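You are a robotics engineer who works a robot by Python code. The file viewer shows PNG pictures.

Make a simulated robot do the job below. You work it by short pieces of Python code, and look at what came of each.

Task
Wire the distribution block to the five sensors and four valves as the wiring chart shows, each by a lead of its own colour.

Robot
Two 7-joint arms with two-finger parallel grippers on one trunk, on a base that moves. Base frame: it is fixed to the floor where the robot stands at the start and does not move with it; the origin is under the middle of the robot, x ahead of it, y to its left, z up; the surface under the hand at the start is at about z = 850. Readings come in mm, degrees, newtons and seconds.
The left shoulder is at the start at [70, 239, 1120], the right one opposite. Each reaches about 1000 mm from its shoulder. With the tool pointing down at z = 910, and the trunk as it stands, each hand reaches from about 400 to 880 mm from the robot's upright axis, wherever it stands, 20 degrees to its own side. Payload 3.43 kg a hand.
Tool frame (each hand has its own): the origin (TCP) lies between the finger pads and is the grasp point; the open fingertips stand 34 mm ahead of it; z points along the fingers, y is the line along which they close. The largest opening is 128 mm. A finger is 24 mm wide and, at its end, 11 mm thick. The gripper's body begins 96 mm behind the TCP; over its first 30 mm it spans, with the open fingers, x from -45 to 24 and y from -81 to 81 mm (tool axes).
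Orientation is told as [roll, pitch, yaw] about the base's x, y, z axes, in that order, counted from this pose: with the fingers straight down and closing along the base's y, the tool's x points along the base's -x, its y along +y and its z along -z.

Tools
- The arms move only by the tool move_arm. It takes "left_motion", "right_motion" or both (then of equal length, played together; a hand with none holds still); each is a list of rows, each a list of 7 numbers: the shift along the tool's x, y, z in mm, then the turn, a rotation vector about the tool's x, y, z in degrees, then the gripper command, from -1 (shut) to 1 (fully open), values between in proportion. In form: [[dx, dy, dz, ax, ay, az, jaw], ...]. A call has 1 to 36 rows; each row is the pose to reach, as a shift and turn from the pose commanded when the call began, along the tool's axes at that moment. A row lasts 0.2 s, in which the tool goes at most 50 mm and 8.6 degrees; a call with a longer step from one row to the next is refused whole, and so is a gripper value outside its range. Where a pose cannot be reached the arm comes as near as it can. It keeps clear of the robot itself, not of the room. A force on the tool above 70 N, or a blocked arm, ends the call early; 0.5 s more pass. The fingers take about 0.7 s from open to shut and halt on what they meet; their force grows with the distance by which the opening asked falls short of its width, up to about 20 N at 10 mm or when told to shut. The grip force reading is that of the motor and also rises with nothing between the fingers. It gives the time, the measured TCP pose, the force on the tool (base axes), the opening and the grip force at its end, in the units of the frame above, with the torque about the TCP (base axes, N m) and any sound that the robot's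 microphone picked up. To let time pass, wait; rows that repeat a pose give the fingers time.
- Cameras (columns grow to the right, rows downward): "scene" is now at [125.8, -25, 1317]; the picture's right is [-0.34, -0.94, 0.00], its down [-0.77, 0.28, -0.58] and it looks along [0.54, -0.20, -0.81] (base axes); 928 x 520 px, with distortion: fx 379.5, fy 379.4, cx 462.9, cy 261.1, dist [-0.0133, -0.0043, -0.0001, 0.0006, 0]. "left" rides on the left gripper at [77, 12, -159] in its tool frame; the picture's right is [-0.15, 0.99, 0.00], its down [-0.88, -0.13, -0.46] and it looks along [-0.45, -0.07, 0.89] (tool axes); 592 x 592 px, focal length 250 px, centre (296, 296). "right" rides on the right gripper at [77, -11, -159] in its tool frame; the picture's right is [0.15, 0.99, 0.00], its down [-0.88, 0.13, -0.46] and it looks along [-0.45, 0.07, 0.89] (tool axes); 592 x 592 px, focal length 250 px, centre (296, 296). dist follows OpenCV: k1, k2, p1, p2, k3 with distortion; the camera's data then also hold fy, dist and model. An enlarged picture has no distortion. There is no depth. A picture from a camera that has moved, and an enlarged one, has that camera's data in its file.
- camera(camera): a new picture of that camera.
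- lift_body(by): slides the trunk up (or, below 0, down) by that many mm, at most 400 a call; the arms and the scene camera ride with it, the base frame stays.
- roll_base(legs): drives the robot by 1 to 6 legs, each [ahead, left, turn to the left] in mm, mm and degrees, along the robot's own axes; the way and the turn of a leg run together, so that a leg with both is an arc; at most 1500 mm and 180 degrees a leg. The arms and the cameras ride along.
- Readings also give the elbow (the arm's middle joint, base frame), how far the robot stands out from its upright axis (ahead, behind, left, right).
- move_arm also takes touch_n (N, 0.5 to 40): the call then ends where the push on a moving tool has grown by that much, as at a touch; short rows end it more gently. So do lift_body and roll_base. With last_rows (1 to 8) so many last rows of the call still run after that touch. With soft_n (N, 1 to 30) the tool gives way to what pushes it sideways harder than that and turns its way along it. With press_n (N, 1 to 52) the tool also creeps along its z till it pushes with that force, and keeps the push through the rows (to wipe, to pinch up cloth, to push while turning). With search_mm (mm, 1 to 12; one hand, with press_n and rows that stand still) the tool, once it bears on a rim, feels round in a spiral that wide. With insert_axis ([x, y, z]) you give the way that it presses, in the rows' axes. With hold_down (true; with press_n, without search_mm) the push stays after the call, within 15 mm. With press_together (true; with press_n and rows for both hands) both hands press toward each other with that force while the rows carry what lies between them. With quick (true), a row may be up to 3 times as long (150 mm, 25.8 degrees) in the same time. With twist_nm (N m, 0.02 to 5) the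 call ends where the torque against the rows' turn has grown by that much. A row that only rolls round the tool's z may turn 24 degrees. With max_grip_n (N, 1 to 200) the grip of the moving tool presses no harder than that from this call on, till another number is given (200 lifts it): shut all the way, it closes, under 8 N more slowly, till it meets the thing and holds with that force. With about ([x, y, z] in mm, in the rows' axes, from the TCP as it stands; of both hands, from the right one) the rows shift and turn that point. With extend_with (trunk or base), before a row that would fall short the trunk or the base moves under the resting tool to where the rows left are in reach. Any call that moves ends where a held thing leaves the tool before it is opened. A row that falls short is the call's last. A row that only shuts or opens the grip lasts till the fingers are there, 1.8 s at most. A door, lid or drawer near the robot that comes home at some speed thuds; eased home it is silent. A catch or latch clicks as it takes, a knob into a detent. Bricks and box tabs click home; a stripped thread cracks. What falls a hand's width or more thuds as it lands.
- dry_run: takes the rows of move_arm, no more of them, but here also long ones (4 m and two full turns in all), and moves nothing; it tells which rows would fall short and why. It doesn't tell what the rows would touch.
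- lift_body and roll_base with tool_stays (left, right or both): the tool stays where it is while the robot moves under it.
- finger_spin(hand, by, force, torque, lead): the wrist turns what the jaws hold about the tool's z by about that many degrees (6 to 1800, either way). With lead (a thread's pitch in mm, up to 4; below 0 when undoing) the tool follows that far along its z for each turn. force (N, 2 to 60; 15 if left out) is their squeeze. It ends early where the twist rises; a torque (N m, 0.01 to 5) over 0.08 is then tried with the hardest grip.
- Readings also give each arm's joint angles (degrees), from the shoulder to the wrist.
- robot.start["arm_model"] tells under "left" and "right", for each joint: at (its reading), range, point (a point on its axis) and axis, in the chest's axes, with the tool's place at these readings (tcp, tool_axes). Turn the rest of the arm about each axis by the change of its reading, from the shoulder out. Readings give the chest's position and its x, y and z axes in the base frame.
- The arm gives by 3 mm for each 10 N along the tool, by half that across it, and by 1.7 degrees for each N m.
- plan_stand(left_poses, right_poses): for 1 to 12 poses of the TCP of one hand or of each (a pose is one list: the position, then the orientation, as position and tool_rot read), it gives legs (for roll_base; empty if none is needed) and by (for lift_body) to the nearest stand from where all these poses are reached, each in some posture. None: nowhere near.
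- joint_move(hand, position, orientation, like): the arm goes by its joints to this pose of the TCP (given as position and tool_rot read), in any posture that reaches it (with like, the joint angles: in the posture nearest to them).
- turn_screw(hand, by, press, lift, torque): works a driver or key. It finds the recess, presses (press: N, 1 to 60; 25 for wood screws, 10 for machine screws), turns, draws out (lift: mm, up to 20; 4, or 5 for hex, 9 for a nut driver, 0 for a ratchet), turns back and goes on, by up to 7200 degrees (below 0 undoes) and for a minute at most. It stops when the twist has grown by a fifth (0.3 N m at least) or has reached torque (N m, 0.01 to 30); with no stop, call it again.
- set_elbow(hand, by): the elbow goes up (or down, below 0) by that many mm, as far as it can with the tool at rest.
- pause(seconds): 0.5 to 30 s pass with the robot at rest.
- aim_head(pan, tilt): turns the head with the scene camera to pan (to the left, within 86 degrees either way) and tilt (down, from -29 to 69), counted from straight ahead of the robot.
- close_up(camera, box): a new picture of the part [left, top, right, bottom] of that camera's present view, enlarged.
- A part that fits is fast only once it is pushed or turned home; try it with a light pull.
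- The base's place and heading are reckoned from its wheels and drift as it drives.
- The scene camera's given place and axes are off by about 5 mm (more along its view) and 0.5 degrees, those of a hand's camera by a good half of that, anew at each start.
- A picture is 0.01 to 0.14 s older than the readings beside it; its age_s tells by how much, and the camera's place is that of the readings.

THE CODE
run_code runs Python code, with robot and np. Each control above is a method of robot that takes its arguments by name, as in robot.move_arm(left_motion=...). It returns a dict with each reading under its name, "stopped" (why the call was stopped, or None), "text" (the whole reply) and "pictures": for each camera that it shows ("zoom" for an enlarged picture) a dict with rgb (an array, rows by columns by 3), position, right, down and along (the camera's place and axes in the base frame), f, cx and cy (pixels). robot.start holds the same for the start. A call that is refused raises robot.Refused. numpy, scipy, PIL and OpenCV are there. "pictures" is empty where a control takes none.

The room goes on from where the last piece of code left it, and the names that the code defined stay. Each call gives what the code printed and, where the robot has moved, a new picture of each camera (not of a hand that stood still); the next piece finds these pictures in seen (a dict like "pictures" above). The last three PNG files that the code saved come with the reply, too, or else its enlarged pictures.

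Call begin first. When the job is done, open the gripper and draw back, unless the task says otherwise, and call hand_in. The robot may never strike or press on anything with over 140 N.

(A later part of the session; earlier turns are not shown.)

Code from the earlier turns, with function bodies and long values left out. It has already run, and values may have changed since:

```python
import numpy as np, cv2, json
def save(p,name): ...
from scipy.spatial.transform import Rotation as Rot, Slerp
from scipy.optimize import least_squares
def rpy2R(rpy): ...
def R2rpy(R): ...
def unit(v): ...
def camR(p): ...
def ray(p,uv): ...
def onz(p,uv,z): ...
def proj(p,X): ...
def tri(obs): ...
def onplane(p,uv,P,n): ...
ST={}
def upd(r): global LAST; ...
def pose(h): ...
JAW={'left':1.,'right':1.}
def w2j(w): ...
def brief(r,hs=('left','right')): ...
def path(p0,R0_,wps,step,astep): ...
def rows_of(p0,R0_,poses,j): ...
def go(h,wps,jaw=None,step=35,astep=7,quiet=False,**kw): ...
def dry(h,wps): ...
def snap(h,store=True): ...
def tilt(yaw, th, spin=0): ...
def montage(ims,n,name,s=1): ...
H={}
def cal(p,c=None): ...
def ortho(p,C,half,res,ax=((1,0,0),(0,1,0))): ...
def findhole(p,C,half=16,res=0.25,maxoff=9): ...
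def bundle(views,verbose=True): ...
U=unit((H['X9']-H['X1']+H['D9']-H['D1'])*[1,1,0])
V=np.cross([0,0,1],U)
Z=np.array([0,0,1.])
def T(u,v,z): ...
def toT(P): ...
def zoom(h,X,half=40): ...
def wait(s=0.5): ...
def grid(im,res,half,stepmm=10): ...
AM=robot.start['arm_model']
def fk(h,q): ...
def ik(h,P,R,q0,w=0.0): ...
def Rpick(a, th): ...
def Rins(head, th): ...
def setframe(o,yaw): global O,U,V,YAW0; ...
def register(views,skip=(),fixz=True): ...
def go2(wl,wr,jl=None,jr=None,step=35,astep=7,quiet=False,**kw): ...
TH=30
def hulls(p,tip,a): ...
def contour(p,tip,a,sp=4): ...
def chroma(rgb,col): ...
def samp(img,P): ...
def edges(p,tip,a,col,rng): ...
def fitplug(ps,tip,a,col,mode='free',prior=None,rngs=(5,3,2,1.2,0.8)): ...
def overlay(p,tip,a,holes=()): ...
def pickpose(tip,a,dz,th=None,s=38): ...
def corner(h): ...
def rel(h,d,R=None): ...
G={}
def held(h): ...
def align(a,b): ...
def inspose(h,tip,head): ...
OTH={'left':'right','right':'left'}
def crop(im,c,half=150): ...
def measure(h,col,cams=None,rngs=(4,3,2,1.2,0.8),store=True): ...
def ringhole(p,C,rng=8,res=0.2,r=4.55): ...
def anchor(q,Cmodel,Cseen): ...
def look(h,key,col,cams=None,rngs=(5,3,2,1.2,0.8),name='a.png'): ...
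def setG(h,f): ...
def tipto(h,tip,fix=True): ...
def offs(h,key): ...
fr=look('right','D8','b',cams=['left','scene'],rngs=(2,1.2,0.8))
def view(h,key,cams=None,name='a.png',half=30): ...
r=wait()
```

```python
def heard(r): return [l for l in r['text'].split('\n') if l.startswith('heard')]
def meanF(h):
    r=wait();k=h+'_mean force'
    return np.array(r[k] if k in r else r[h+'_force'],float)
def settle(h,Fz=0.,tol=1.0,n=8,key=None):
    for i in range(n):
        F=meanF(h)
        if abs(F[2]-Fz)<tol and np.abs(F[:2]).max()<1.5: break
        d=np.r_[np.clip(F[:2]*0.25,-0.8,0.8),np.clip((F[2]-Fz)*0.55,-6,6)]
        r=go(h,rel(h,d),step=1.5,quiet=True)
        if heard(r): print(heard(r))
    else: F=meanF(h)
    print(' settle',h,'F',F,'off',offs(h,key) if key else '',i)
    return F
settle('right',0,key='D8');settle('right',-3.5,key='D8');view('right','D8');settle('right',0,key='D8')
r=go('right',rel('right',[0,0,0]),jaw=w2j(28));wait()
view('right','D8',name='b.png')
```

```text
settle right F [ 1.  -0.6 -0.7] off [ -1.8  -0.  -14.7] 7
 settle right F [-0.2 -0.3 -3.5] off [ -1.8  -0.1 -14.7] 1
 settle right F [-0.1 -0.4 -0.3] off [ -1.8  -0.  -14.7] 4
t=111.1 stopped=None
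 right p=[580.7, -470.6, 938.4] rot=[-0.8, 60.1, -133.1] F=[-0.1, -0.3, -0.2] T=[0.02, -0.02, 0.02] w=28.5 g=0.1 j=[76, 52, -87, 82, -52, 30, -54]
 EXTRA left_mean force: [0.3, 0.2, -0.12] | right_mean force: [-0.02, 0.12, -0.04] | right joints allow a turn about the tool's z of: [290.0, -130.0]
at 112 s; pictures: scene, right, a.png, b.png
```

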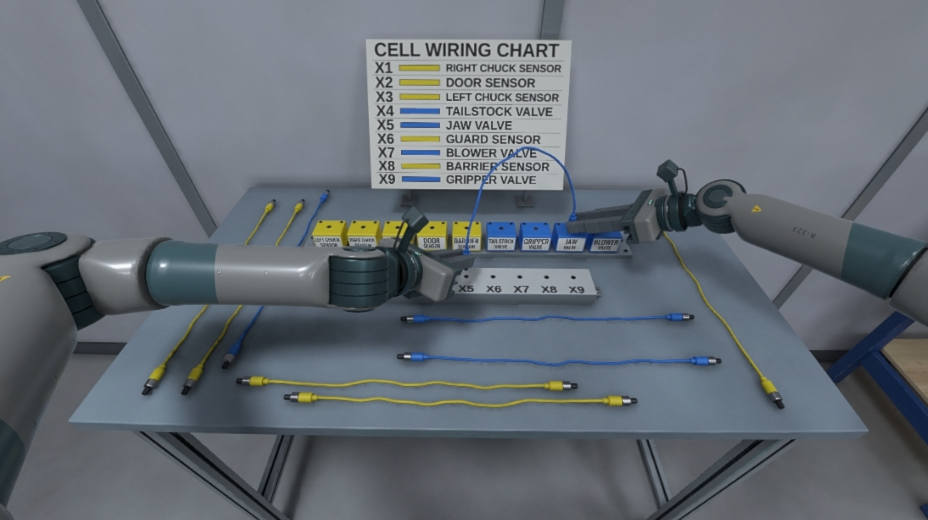

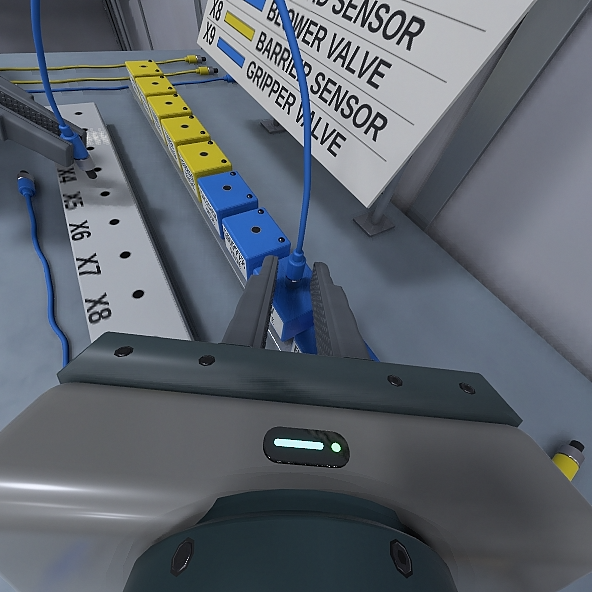

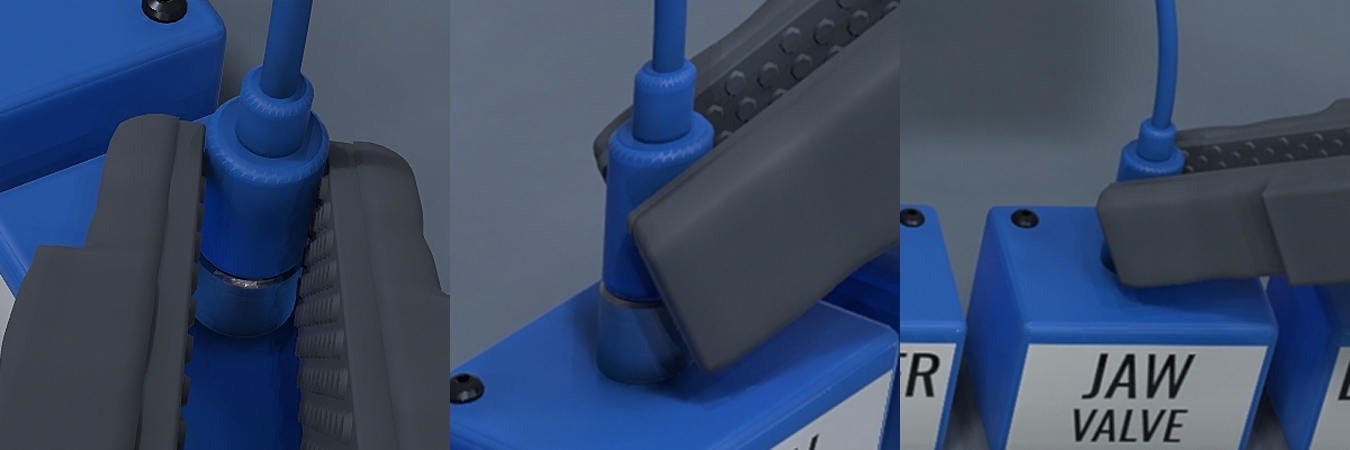

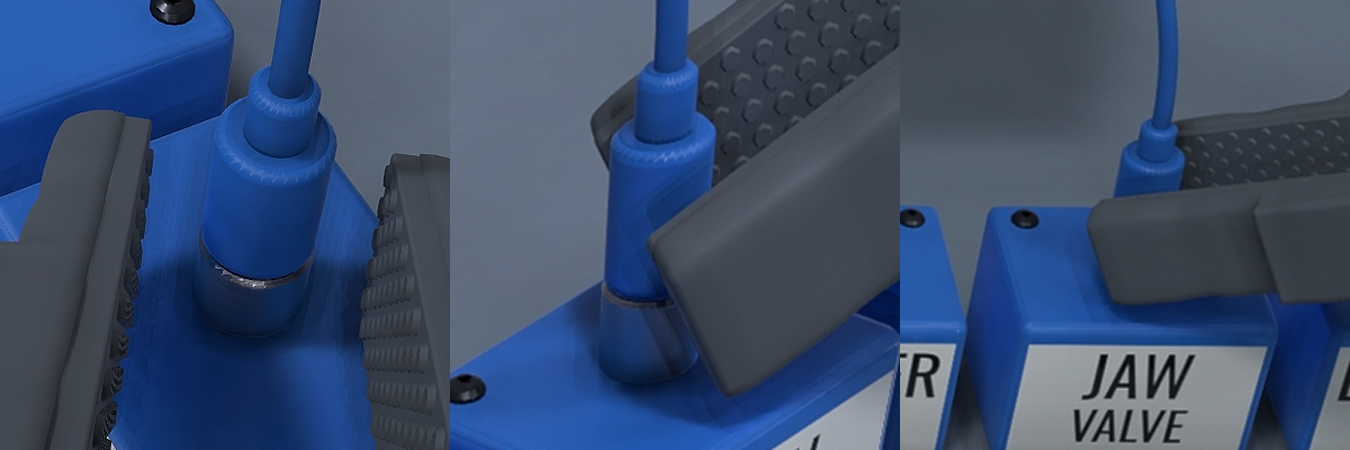

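```python
def back(h,d=60,up=5,**kw):
    p,R=pose(h);return go(h,(p-R[:,2]*d+up*Z,R),step=15,quiet=True,**kw)
def approach(h,key,col,cams=None,cams2=None):
    f=look(h,key,col,cams=cams,name='a.png');setG(h,f)
    o=offs(h,key)
    if np.linalg.norm(o[:2])>6 or not 14<o[2]<30 or f[1][2]>-np.cos(np.radians(7)): print('CHECK FIT');return False
    go(h,tipto(h,H[key]+4.5*Z),step=6,quiet=True);wait()
    f=look(h,key,col,cams=cams2 or [OTH[h],'scene'],rngs=(2,1.2,0.8),name='b.png');setG(h,f)
    return np.linalg.norm(offs(h,key)[:2])<1.5
def seat(h,key,fmax=17):
    r=go(h,tipto(h,H[key]-13*Z,fix=False),step=1,touch_n=6,quiet=True);o=offs(h,key);print(' depth',o)
    snapd=bool(heard(r))
    if o[2]>-5: print('NOT IN HOLE');return False
    for i in range(14):
        if snapd: break
        F=np.array(ST[h+'_force']);d=np.r_[np.clip(F[:2]*0.15,-0.5,0.5),-2.5 if F[2]<8 else -1.5]
        r=go(h,rel(h,d),step=0.9,quiet=True)
        print('  ',offs(h,key),r[h+'_force'],heard(r))
        snapd=any('snap' in s or 'click' in s for s in heard(r))
        if r['stopped'] or r[h+'_force'][2]>fmax: break
    if not snapd: print('NO SNAP');return False
    F=meanF(h)
    if F[2]<7: settle(h,8,tol=2,n=3,key=key)
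    settle(h,-3,tol=1.2,key=key);o=offs(h,key)
    if o[2]>-10.3: print('CAME UP');return False
    settle(h,0,tol=1.5,n=3,key=key)
    go(h,rel(h,[0,0,0]),jaw=w2j(26),quiet=True);wait()
    return True
back('right',60);wait()
if approach('left','X5','b'):
    print(seat('left','X5'));view('left','X5',name='c.png')
```

```text
left X5 [('left', [-2.3, -0.6], 0.99), ('right', [-4.6, 1.9], 0.99), ('scene', [2.2, 4.8], 1.0)] 
   off uvz [-0.9 -1.7 20.4] tilt uv [-1.5 -1.3] (0.11, [89, 82, 52]) in tool [-25.4   0.   47.5]
left X5 [('right', [-4.6, 1.9], 0.97), ('scene', [2.2, 4.8], 0.87)] 
   off uvz [-0.1  0.4  4.8] tilt uv [0.7 0.3] (0.12, [94, 39]) in tool [-26.2   0.2  47.9]
t=118.8 stopped=stopped in row 16 (left hand): the force on the tool changed by as much as was asked; the commanded pose now lies on the row's line, as far along as the tool got
 left p=[485.5, -192.8, 920.6] rot=[0.5, 61.9, 137.6] F=[1.0, 0.1, 0.0] T=[-0.02, -0.05, -0.03] w=13.5 g=20.1 j=[58, 35, -77, 120, -164, 56, 58]
 EXTRA left joints allow a turn about the tool's z of: [230.0, -190.0] | stopped in row 16 (left hand): the force on the tool changed by as much as was asked; the commanded pose now lies on the row's line, as far along as the tool got
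 depth [ 0.1 -0.6 -7.8]
   [ 0.1 -0.7 -7.9] [-0.7, 0.6, 4.4] []
   [-0.5 -1.  -8.6] [-0.8, 0.5, 8.8] []
   [-0.5 -1.  -9. ] [0.5, 0.3, 9.8] []
   [ 1.1 -1.2 -8.9] [0.3, 0.3, 11.5] []
   [  0.2  -0.  -11.4] [1.3, -0.1, 9.8] ['heard: snap']
 settle left F [-1.2  0.1 -1.9] off [  0.    0.  -12.3] 3
 settle left F [-0.8 -0.2 -0.9] off [ -0.1   0.  -12.3] 0
True
at 128 s; pictures: scene, right, left, a.png, b.png, c.png
```

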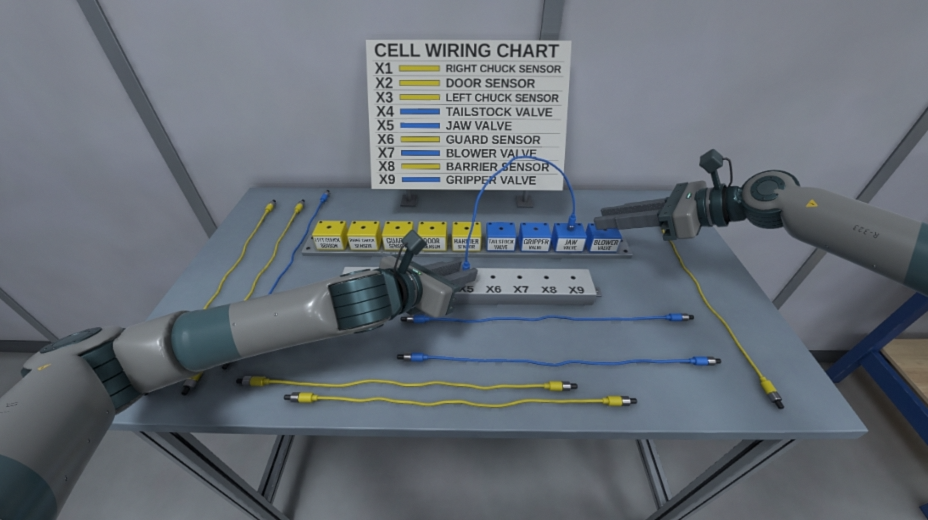

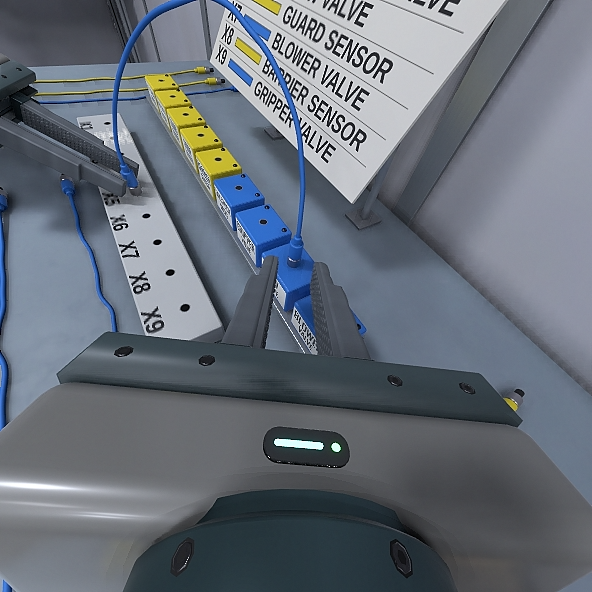

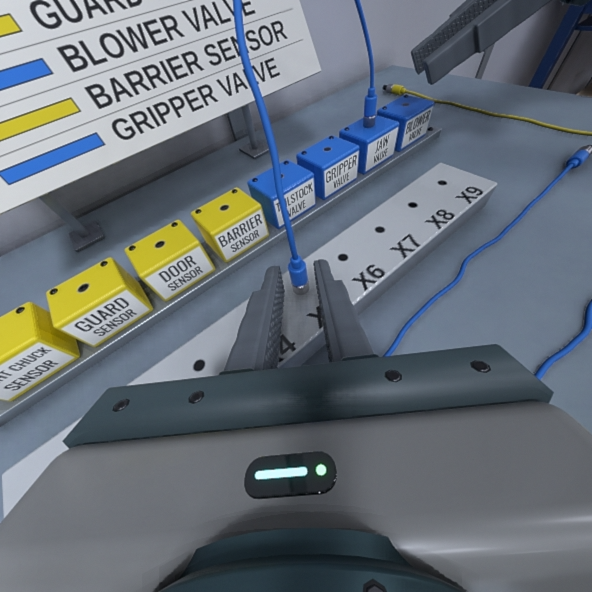

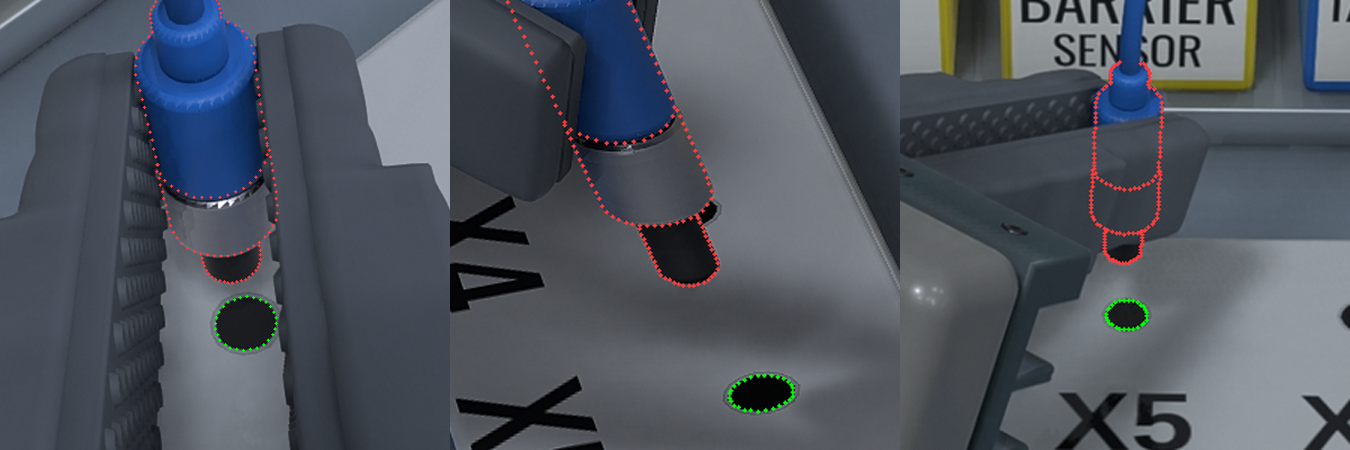

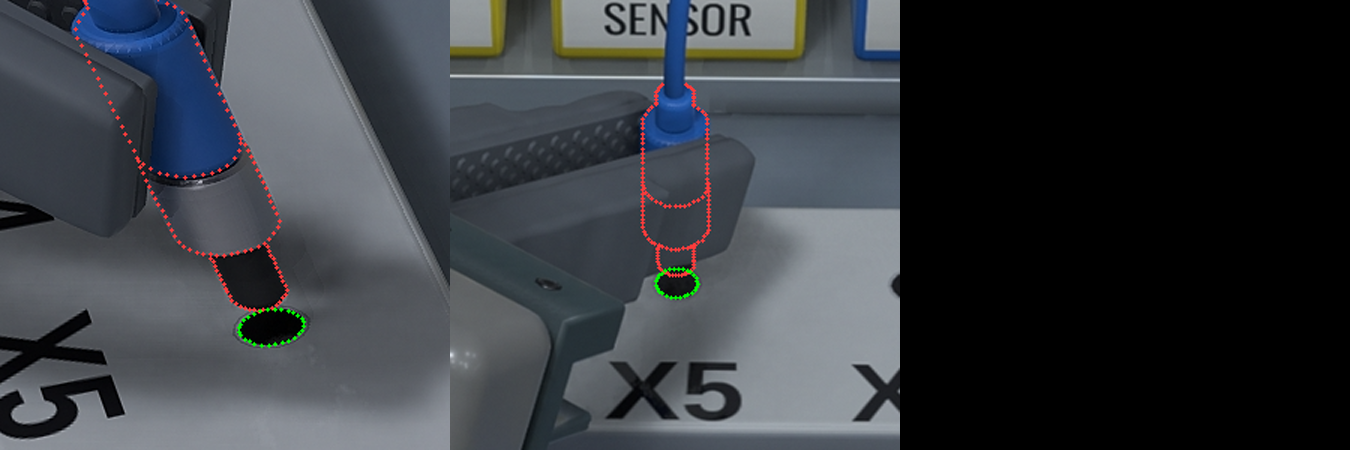

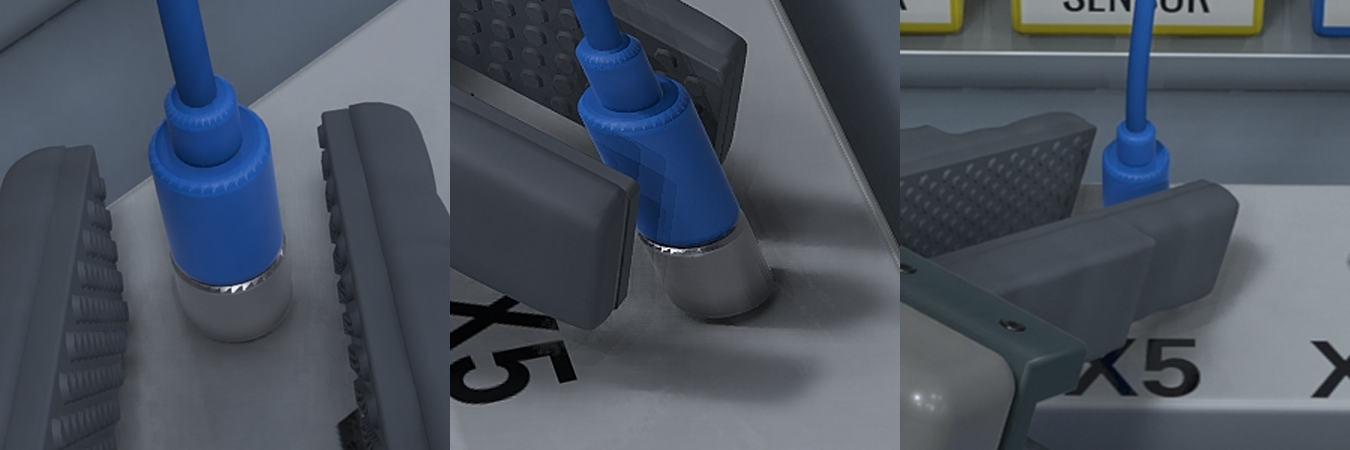

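```python
print(toT(ST['left_elbow']),toT(ST['right_elbow']))
back('left',70,15)
def hoverpick(tl,al,tr,ar,dz=45):
    return pickpose(tl,al,dz,s=45),pickpose(tr,ar,dz,s=45)
wl=[(T(-170,-120,1010),pose('left')[1]),(T(-130,-150,1000),Rpick(-U,TH))]
wr=[(T(360,-30,1030),pose('right')[1]),(T(360,-150,1000),Rpick(U,TH))]
print(dry('left',wl),dry('right',wr))
go2(wl,wr,jl=w2j(30),jr=w2j(30),astep=6)
print(toT(ST['left_elbow']),toT(ST['right_elbow']))
```

```text
[-462.5 -292.8  991.4] [ 586.8 -352.2 1142.5]
every row is in reach every row is in reach
t=135.4 stopped=None
 left p=[374.5, -66.0, 1001.3] rot=[0.2, -30.0, 82.5] F=[0.2, -0.5, 0.1] T=[-0.01, -0.02, 0.0] w=29.9 g=0.1 j=[108, 16, -111, 109, -79, 100, -2]
 right p=[310.6, -550.9, 1001.2] rot=[0.3, -29.8, -97.7] F=[-0.2, -0.5, -0.3] T=[-0.02, -0.02, 0.0] w=29.7 g=0.0 j=[109, 48, -113, 120, -94, 104, -21]
 EXTRA left joints allow a turn about the tool's z of: [170.0, -190.0] | right joints allow a turn about the tool's z of: [190.0, -150.0]
[-329.6 -199.6 1317.4] [ 536.1 -303.9 1284. ]
at 135 s; pictures: scene, right, left
```

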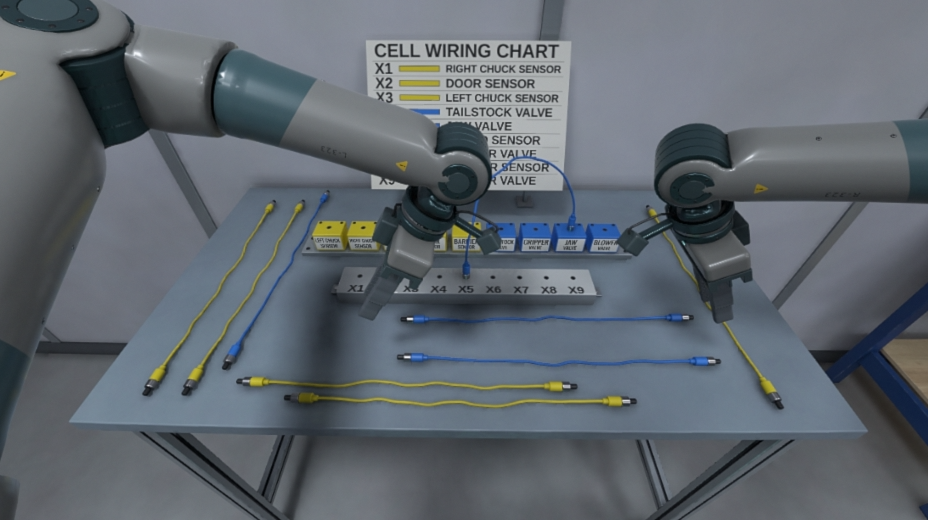

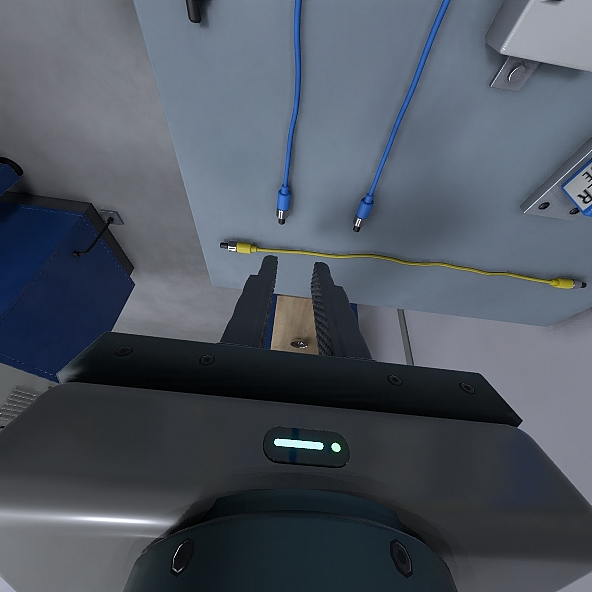

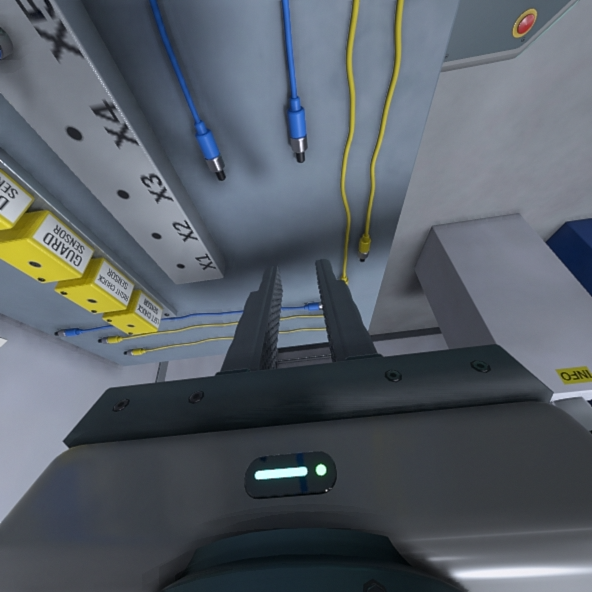

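```python
ZT=849.7;ZA=857.0
def fit_on_table(h,tip,a,col):
    q=cal(zoom(h,np.array(tip)-26*a,50))
    # coarse start: centre of the coloured body near the guess
    mid=np.array(tip)-34*a;mid[2]=ZA;n=np.cross(Z,a)
    best=None;ch=chroma(q['rgb'],col);ch=cv2.GaussianBlur(ch,(0,0),2)
    ss=np.array([(s,l) for s in np.arange(-8,9,2.) for l in(-5.5,-2,2,5.5)]);oo=np.array([(s,l) for s in np.arange(-8,9,2.) for l in(-9.5,9.5)]+[(s,l) for s in(19,22) for l in (-4,0,4)])
    for da in np.arange(-20,20.1,1):
        for dl in np.arange(-14,14.1,1):
            c=mid+a*da+n*dl
            s=samp(ch,proj(q,c+ss[:,:1]*a+ss[:,1:]*n)).mean()-samp(ch,proj(q,c+oo[:,:1]*a+oo[:,1:]*n)).mean()
            if best is None or s>best[0]+1e-9: best=(s,c)
    f=fitplug([q],best[1]+34*a,a,col,'table',rngs=(6,5,3,2,1.2,0.8))
    print(h,'table plug',toT(f[0]),'dir %.1f'%np.degrees(np.arctan2(f[1]@V,f[1]@U)),f[2],round(best[0],2))
    return f,crop(overlay(q,f[0],f[1]),proj(q,f[0]-26*f[1]),200)
def prepick(tl,tr,col,al=None,ar=None):
    al=-U if al is None else al;ar=U if ar is None else ar
    global FL,FR
    go2(pickpose(tl,al,30,s=42),pickpose(tr,ar,30,s=42),jl=w2j(30),jr=w2j(30),step=25);wait()
    FL,i1=fit_on_table('left',tl,al,col);FR,i2=fit_on_table('right',tr,ar,col)
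    montage([i1,i2],2,'a.png')
pl,pr_=cal(snap('left',False)),cal(snap('right',False))
tl=onz(pl,(222,177),ZA);tr=onz(pr_,(356,229),ZA);print(toT(tl),toT(tr))
prepick(tl,tr,'b')
```

```text
[-116.2  -87.2  857. ] [415.1 -74.  857. ]
t=137.0 stopped=None
 left p=[431.0, -133.3, 913.1] rot=[-0.1, -30.2, 82.3] F=[-0.1, 0.2, 0.3] T=[0.03, 0.01, -0.02] w=29.9 g=0.0 j=[99, 5, -115, 90, -85, 96, -9]
 right p=[386.9, -566.5, 914.0] rot=[-0.6, -30.4, -97.6] F=[-0.5, 0.1, 0.2] T=[-0.01, -0.01, 0.0] w=29.7 g=0.2 j=[100, 42, -116, 104, -102, 96, -28]
 EXTRA left joints allow a turn about the tool's z of: [160.0, -180.0] | right joints allow a turn about the tool's z of: [200.0, -140.0]
left table plug [-116.7  -84.9  857. ] dir -179.1 (0.09, [96]) 1.0
right table plug [418.2 -72.4 857. ] dir 1.1 (0.11, [93]) 0.96
at 137 s; pictures: scene, right, left, a.png
```

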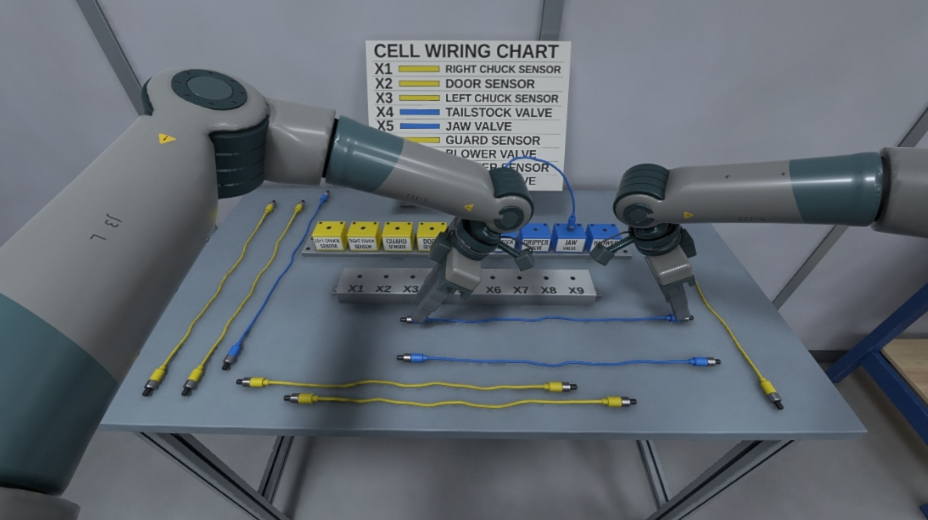

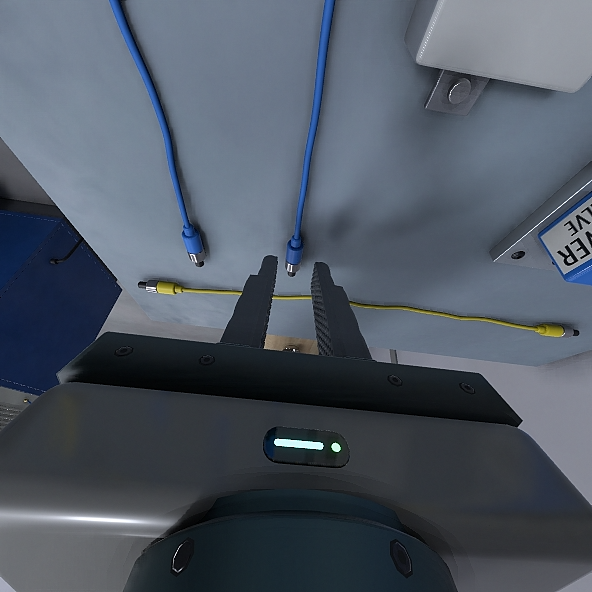

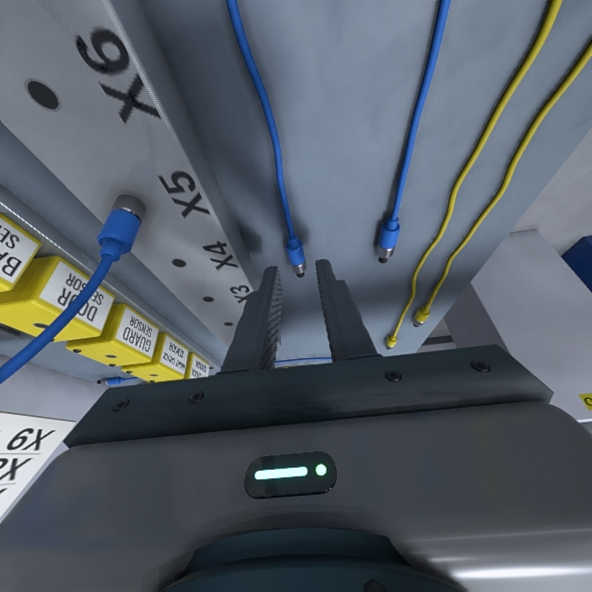

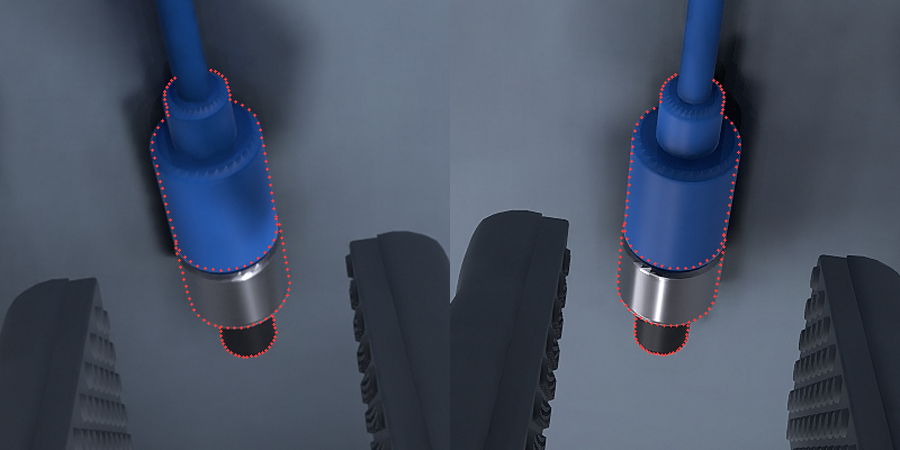

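```python
q=cal(snap('left',False));print('block front edge',toT(onz(q,(160,102),882.7)),toT(onz(q,(200,190),882.7)))
SG=39.
def grab(w=24):
    go2(pickpose(*FL[:2],7,s=SG),pickpose(*FR[:2],7,s=SG),jl=w2j(w),jr=w2j(w),step=8,quiet=True,touch_n=6)
    if LAST['stopped']: return False
    for h,t in(('left',FL),('right',FR)):
        r=go(h,pickpose(*t[:2],-3,s=SG),step=1.2,touch_n=2.5,quiet=True) if False else None
        p0,Q0=pose(h);ps=path(p0,Q0,[pickpose(*t[:2],-4,s=SG)],1.2,7)
        r=upd(robot.move_arm(**{h+'_motion':rows_of(p0,Q0,ps,JAW[h])},touch_n=2.5));wait()
        c=toT(corner(h));print(h,'touch' if r['stopped'] else 'no touch',c)
        if c[2]>ZT+3: print('TOUCHED EARLY');return False
    go2(rel('left',[0,0,0.4]),rel('right',[0,0,0.4]),quiet=True)
    go2(rel('left',[0,0,0]),rel('right',[0,0,0]),jl=-1,jr=-1,quiet=True);wait()
    print('widths',ST['left_width'],ST['right_width'])
    a=np.array([-np.cos(np.radians(TH)),0,np.sin(np.radians(TH))]);up=np.array([-np.sin(np.radians(TH)),0,-np.cos(np.radians(TH))])
    for h in G: G[h]=(np.array([12,0,34])+SG*a+7.2*up,a)
    return all(12<ST[h+'_width']<15.5 for h in G)
if grab():
    go2([rel('left',[0,0,12]+1*U),rel('left',[0,0,50]+6*U-10*V),rel('left',[0,0,140]+10*U-80*V)],[rel('right',[0,0,12]-1*U),rel('right',[0,0,50]-6*U-10*V),rel('right',[0,0,140]-30*U-80*V)],step=20);wait()
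```

```text
block front edge [ 44.4 -43.5 882.7] [  4.3 -41.6 882.7]
left touch [-77.9 -84.6 850.7]
right touch [380.1 -72.8 850.7]
widths 13.5 13.6
t=148.5 stopped=None
 left p=[353.2, -129.9, 1026.7] rot=[0.2, -29.7, 83.2] F=[0.0, 0.0, 0.0] T=[-0.01, -0.01, 0.0] w=13.5 g=19.7 j=[112, 7, -110, 104, -72, 99, 1]
 right p=[311.4, -533.3, 1025.9] rot=[0.3, -29.7, -96.6] F=[-0.6, -1.0, 0.2] T=[-0.02, -0.02, 0.0] w=13.6 g=20.0 j=[114, 46, -114, 121, -90, 104, -20]
 EXTRA left joints allow a turn about the tool's z of: [170.0, -190.0] | right joints allow a turn about the tool's z of: [190.0, -150.0]
at 149 s; pictures: scene, right, left
```

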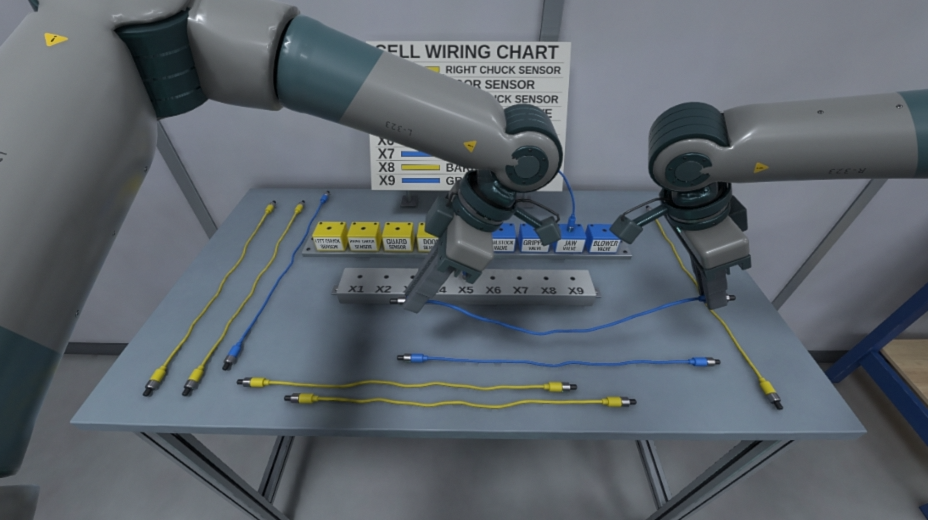

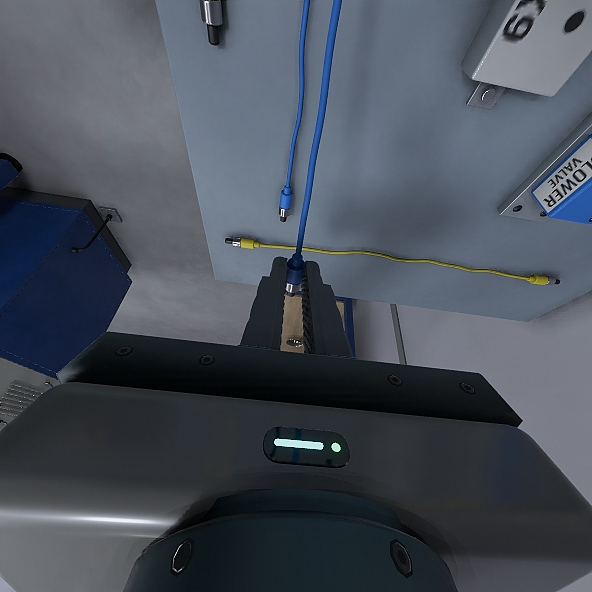

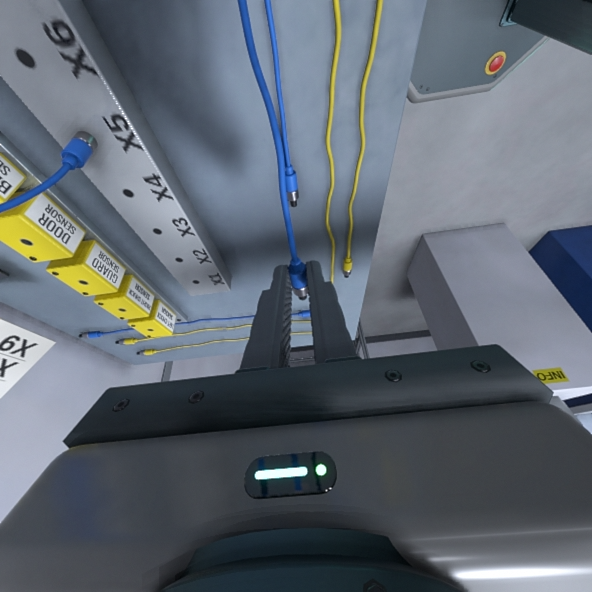

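```python
def tochest(P,R,dz=0):
    Cc=np.array(ST['chest axes']).T;c=np.array(ST['chest position'])+[0,0,dz]
    return Cc.T@(P-c),Cc.T@R,Cc,c
def ike(h,P,R,q0,ez=1130,dz=0):
    p_,R_,Cc,c=tochest(P,R,dz);lo,hi=np.array(AM[h]['range']).T
    def f(q):
        p,Q,pts=fk(h,q)
        return np.concatenate([(p-p_),Rot.from_matrix(Q.T@R_).as_rotvec(degrees=True)*3,0.002*(q-q0),[0.01*((Cc@pts[3]+c)[2]-ez)]])
    s=least_squares(f,np.clip(q0,lo+2.1,hi-2.1),bounds=(lo+2,hi-2),max_nfev=60)
    return np.round(s.x),round(float(np.linalg.norm(s.fun[:6])),1),toT(Cc@fk(h,s.x)[2][3]+c)
q0=np.array([77,36,-94,110,-140,50,60.])
for h,key,hds in [('left','X7',(-35,-45,-55)),('left','D7',(-70,-85)),('left','D6',(-70,-80)),('left','D4',(-70,)),('left','D1',(-50,)),('right','X9',(30,45)),('right','X4',(30,45)),('right','X1',(30,45,55)),('right','X3',(45,55))]:
    for hd in hds:
        for dz in (0,-80):
            print(h,key,hd,dz,*ike(h,*inspose(h,H[key]-12*Z,hd),q0,dz=dz))
```

```text
left X7 -35 0 [  59.   20.  -77.  111. -162.   63.   56.] 6.6 [-360.2 -244.7  989.9]
left X7 -35 -80 [  93.   19. -107.  116. -159.   57.   90.] 0.0 [-353.8 -187.8 1129.5]
left X7 -45 0 [  75.   25.  -97.  110. -162.   45.   69.] 0.0 [-390.4 -213.9 1089.2]
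left X7 -45 -80 [  93.   23. -107.  114. -157.   43.   82.] 0.0 [-383.3 -197.1 1129.5]
left X7 -55 0 [  82.   26. -104.  106. -157.   29.   65.] 0.0 [-401.9 -209.5 1129.6]
left X7 -55 -80 [  93.   26. -107.  110. -149.   29.   68.] 0.0 [-403.1 -204.6 1129.5]
left D7 -70 0 [ 81.  14. -96.  66. -57.  25. -44.] 0.0 [-313.  -184.1 1127. ]
left D7 -70 -80 [  92.   14. -104.   69.  -45.   23.  -44.] 0.0 [-317.6 -179.4 1126. ]
left D7 -85 0 [ 81.   7. -96.  45. -32.  47. -77.] 0.0 [-261.8 -178.6 1125.8]
left D7 -85 -80 [  93.    8. -109.   50.  -16.   45.  -77.] 0.0 [-270.1 -173.3 1124.8]
left D6 -70 0 [ 81.  22. -95.  70. -53.  27. -50.] 0.0 [-372.1 -198.9 1127. ]
left D6 -70 -80 [  92.   22. -104.   74.  -41.   26.  -50.] 0.0 [-376.8 -194.7 1126.1]
left D6 -80 0 [ 81.  18. -95.  58. -37.  41. -71.] 0.0 [-344.4 -191.  1126.5]
left D6 -80 -80 [  93.   19. -106.   62.  -23.   40.  -72.] 0.0 [-350.5 -186.8 1125.7]
left D4 -70 0 [ 79.  35. -93.  72. -42.  36. -66.] 0.0 [-463.6 -241.6 1127. ]
left D4 -70 -80 [  93.   36. -105.   75.  -30.   35.  -66.] 0.0 [-469.  -238.5 1126.2]
left D1 -50 0 [ 75.  55. -87.  79. -48.  31. -58.] 0.0 [-575.8 -343.  1127.4]
left D1 -50 -80 [  94.   57. -106.   82.  -38.   30.  -58.] 0.0 [-581.4 -341.4 1126.3]
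right X9 30 0 [  68.   62.  -91.  122. -162.   35.   64.] 0.0 [ 600.1 -382.5 1109.5]
right X9 30 -80 [  97.   62. -113.  126. -157.   35.   73.] 0.0 [ 602.1 -369.7 1129.2]
right X9 45 0 [  74.   64.  -95.  113. -127.   16.   25.] 0.0 [ 607.6 -387.9 1130.6]
right X9 45 -80 [  98.   64. -113.  117. -121.   16.   30.] 0.0 [ 611.  -384.5 1129.9]
right X4 30 0 [  59.   26.  -76.  116. -162.   66.   59.] 10.5 [ 396.7 -253.1  995.5]
right X4 30 -80 [  94.   25. -108.  121. -160.   62.   93.] 0.0 [ 388.9 -196.8 1129.5]
right X4 45 0 [  76.   32.  -98.  113. -162.   42.   68.] 0.0 [ 438.1 -231.2 1097.6]
right X4 45 -80 [  94.   31. -108.  117. -157.   41.   79.] 0.0 [ 433.  -216.1 1129.4]
right X1 30 0 [  96.   -3. -123.  101. -162.   60.  114.] 0.3 [ 189.7 -173.1 1219.9]
right X1 30 -80 [  93.    3. -106.  105. -155.   66.   96.] 0.0 [ 231.4 -169.9 1129.6]
right X1 45 0 [  76.   11.  -97.  101. -162.   49.   72.] 0.1 [ 290.1 -187.  1085.4]
right X1 45 -80 [  93.   10. -107.  105. -155.   47.   85.] 0.0 [ 281.  -171.8 1129.5]
right X1 55 0 [  82.   13. -105.   98. -158.   33.   71.] 0.0 [ 303.9 -179.6 1129.5]
right X1 55 -80 [  93.   13. -107.  102. -150.   33.   74.] 0.0 [ 304.5 -174.8 1129.5]
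right X3 45 0 [  75.   25.  -97.  110. -162.   45.   69.] 0.0 [ 391.3 -212.4 1086.8]
right X3 45 -80 [  93.   24. -108.  114. -157.   44.   82.] 0.0 [ 383.7 -194.9 1129.5]
right X3 55 0 [  82.   27. -105.  106. -158.   29.   66.] 0.0 [ 402.6 -207.4 1129.6]
right X3 55 -80 [  94.   27. -108.  110. -150.   29.   68.] 0.0 [ 403.7 -202.6 1129.5]
at 149 s; pictures: none, as the robot has not moved
```

```python
def trunk(z):
    by=float(z-ST['chest position'][2])
    if abs(by)>15:
        r=upd(robot.lift_body(by=by,tool_stays='both'));print('trunk',r['stopped'],ST['chest position'])
def elb(): print('elbows',toT(ST['left_elbow']),toT(ST['right_elbow']))
def chk(wl,wr):
    a,b=dry('left',wl),dry('right',wr)
    ok='every row' in a and 'every row' in b
    if not ok: print('L',a,'\nR',b)
    return ok
wl=inspose('left',T(30,-140,1010),-42);wr=inspose('right',T(300,-110,1010),45)
if chk(wl,wr):
    go2(wl,wr,astep=5);trunk(1125);elb()
    wl=[inspose('left',T(95,-25,965),-42),inspose('left',H['X7']+22*Z,-42)]
    wr=[inspose('right',T(310,95,985),50),inspose('right',H['D9']+22*Z,50)]
    if chk(wl,wr):
        go2(wl,wr,step=25);wait();elb()
        f=look('right','D9','b')
```

```text
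t=153.7 stopped=None
 left p=[347.9, -205.7, 1054.3] rot=[-0.1, 60.0, 130.0] F=[-0.8, 0.4, 0.3] T=[-0.01, 0.02, -0.01] w=13.5 g=20.4 j=[89, 34, -94, 144, -153, 70, 80]
 right p=[335.5, -512.0, 1055.7] rot=[-0.4, 59.9, -143.2] F=[0.3, 0.2, -0.7] T=[0.0, 0.0, -0.02] w=13.6 g=20.0 j=[99, 88, -103, 130, -88, 27, -5]
 EXTRA left joints allow a turn about the tool's z of: [0.0, 0.0] | right joints allow a turn about the tool's z of: [170.0, -160.0]
trunk None [-153.1, -126.1, 1195.2]
elbows [-451.9 -229.6 1187.3] [ 666.3 -546.3 1194.8]
t=157.9 stopped=None
 left p=[476.7, -293.7, 950.7] rot=[0.6, 60.0, 131.1] F=[0.0, 0.0, -0.1] T=[-0.01, 0.03, 0.01] w=13.5 g=20.6 j=[79, 24, -97, 113, -161, 51, 73]
 right p=[571.2, -542.5, 976.3] rot=[0.6, 60.0, -137.2] F=[-0.1, -0.7, -0.2] T=[-0.02, 0.0, 0.0] w=13.6 g=20.2 j=[81, 58, -91, 82, -48, 31, -55]
 EXTRA left joints allow a turn about the tool's z of: [260.0, -180.0] | right joints allow a turn about the tool's z of: [280.0, -130.0]
elbows [-391.2 -208.9 1116.4] [ 580.7 -343.9 1159.2]
right D9 [('right', [-0.1, 2.8], 0.9), ('left', [-4.4, -3.0], 1.0), ('scene', [6.3, 4.4], 1.0)] 
   off uvz [ 0.7  1.4 21. ] tilt uv [ 1.8 -1.1] (0.1, [93, 84, 65]) in tool [-27.5  -1.5  47.1]
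at 158 s; pictures: scene, right, left, a.png
```

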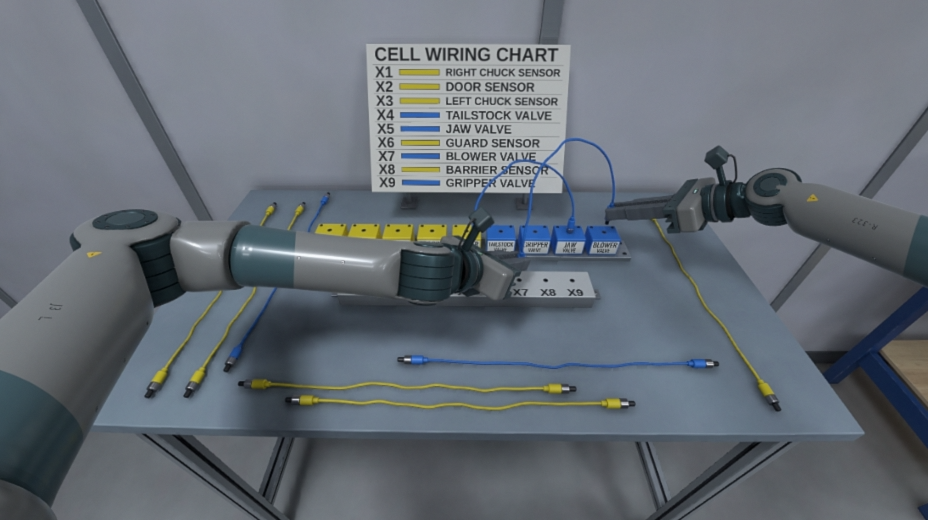

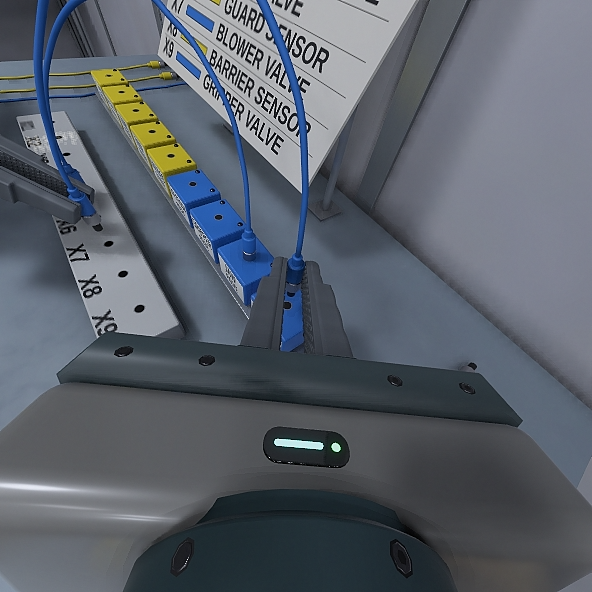

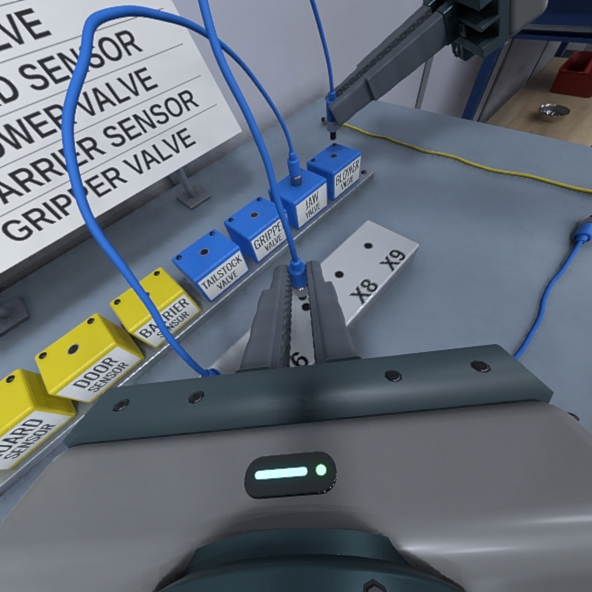

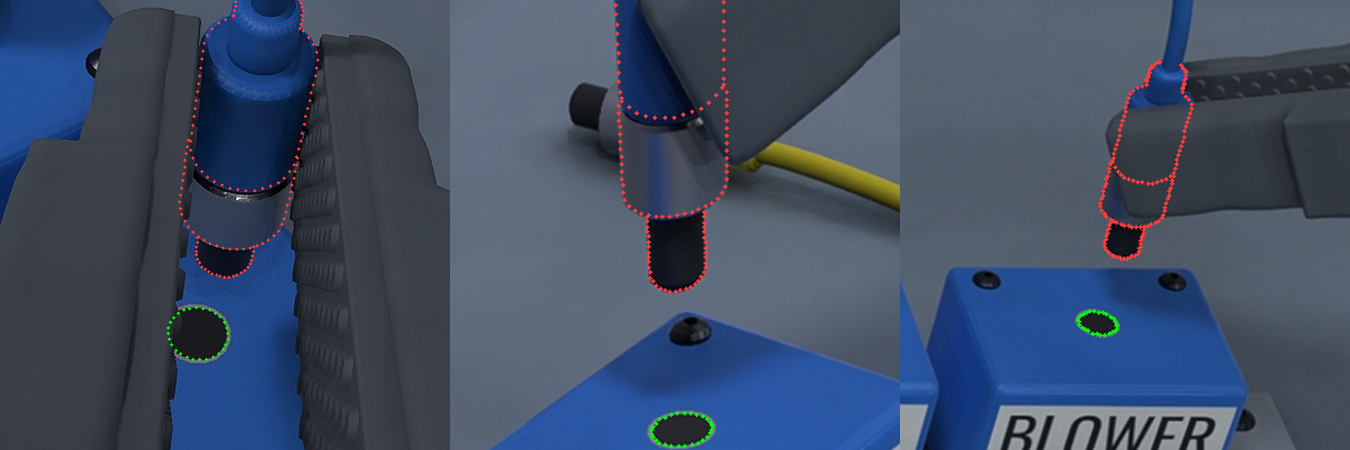

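```python
def approach(h,key,col,cams=None,cams2=None,f=None):
    if f is None: f=look(h,key,col,cams=cams,name='a.png')
    setG(h,f);o=offs(h,key)
    if np.linalg.norm(o[:2])>6 or not 14<o[2]<30 or f[1][2]>-np.cos(np.radians(7)): print('CHECK FIT');return False
    go(h,tipto(h,H[key]+4.5*Z),step=6,quiet=True);wait()
    if cams2==[]:
        setG(h,(H[key]+4.5*Z,-Z));return True
    f=look(h,key,col,cams=cams2 or [OTH[h],'scene'],rngs=(2,1.2,0.8),name='a.png');setG(h,f)
    return np.linalg.norm(offs(h,key)[:2])<1.5
ok=approach('right','D9','b',f=f) and seat('right','D9')
print(ok)
view('right','D9',name='b.png')
if ok:
    back('right',60);wait()
    f=look('left','X7','b',cams=['left','right'],name='c.png')
```

```text
right D9 [('left', [-4.5, -3.1], 0.99), ('scene', [6.3, 4.5], 0.9)] 
   off uvz [ 0.4 -0.1  4.6] tilt uv [-0.9 -0.8] (0.1, [75, 67]) in tool [-27.8  -0.7  49.3]
t=163.9 stopped=stopped in row 16 (right hand): the force on the tool changed by as much as was asked; the commanded pose now lies on the row's line, as far along as the tool got
 right p=[567.7, -542.7, 946.9] rot=[-0.3, 62.6, -137.8] F=[0.4, -0.3, 1.4] T=[0.06, -0.06, 0.01] w=13.6 g=20.2 j=[74, 58, -86, 81, -44, 29, -62]
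 EXTRA right joints allow a turn about the tool's z of: [290.0, -120.0] | stopped in row 16 (right hand): the force on the tool changed by as much as was asked; the commanded pose now lies on the row's line, as far along as the tool got
 depth [-1.3  0.6 -8.4]
   [-1.2  0.6 -8.4] [-0.4, 0.0, 3.3] []
   [-1.2  0.7 -8.6] [-0.4, -0.4, 7.9] []
   [-2.3  0.8 -9.7] [-0.5, -0.1, 10.5] []
   [ -2.3   0.7 -10.1] [-0.7, 0.2, 11.7] []
   [ -0.4   0.5 -12.6] [0.7, 0.6, 8.5] ['heard: snap']
 settle right F [-0.9 -0.3 -3.4] off [ -1.6   1.1 -14.1] 3
 settle right F [-0.7  0.1  0.4] off [ -1.7   1.1 -14.1] 1
True
left X7 [('left', [-0.9, -0.8], 0.91), ('right', [-2.2, 1.9], 0.98)] 
   off uvz [-2.3  0.1 20.4] tilt uv [-0.7 -1. ] (0.11, [89, 78]) in tool [-27.3  -0.5  47.1]
at 177 s; pictures: scene, right, a.png, b.png, c.png
```

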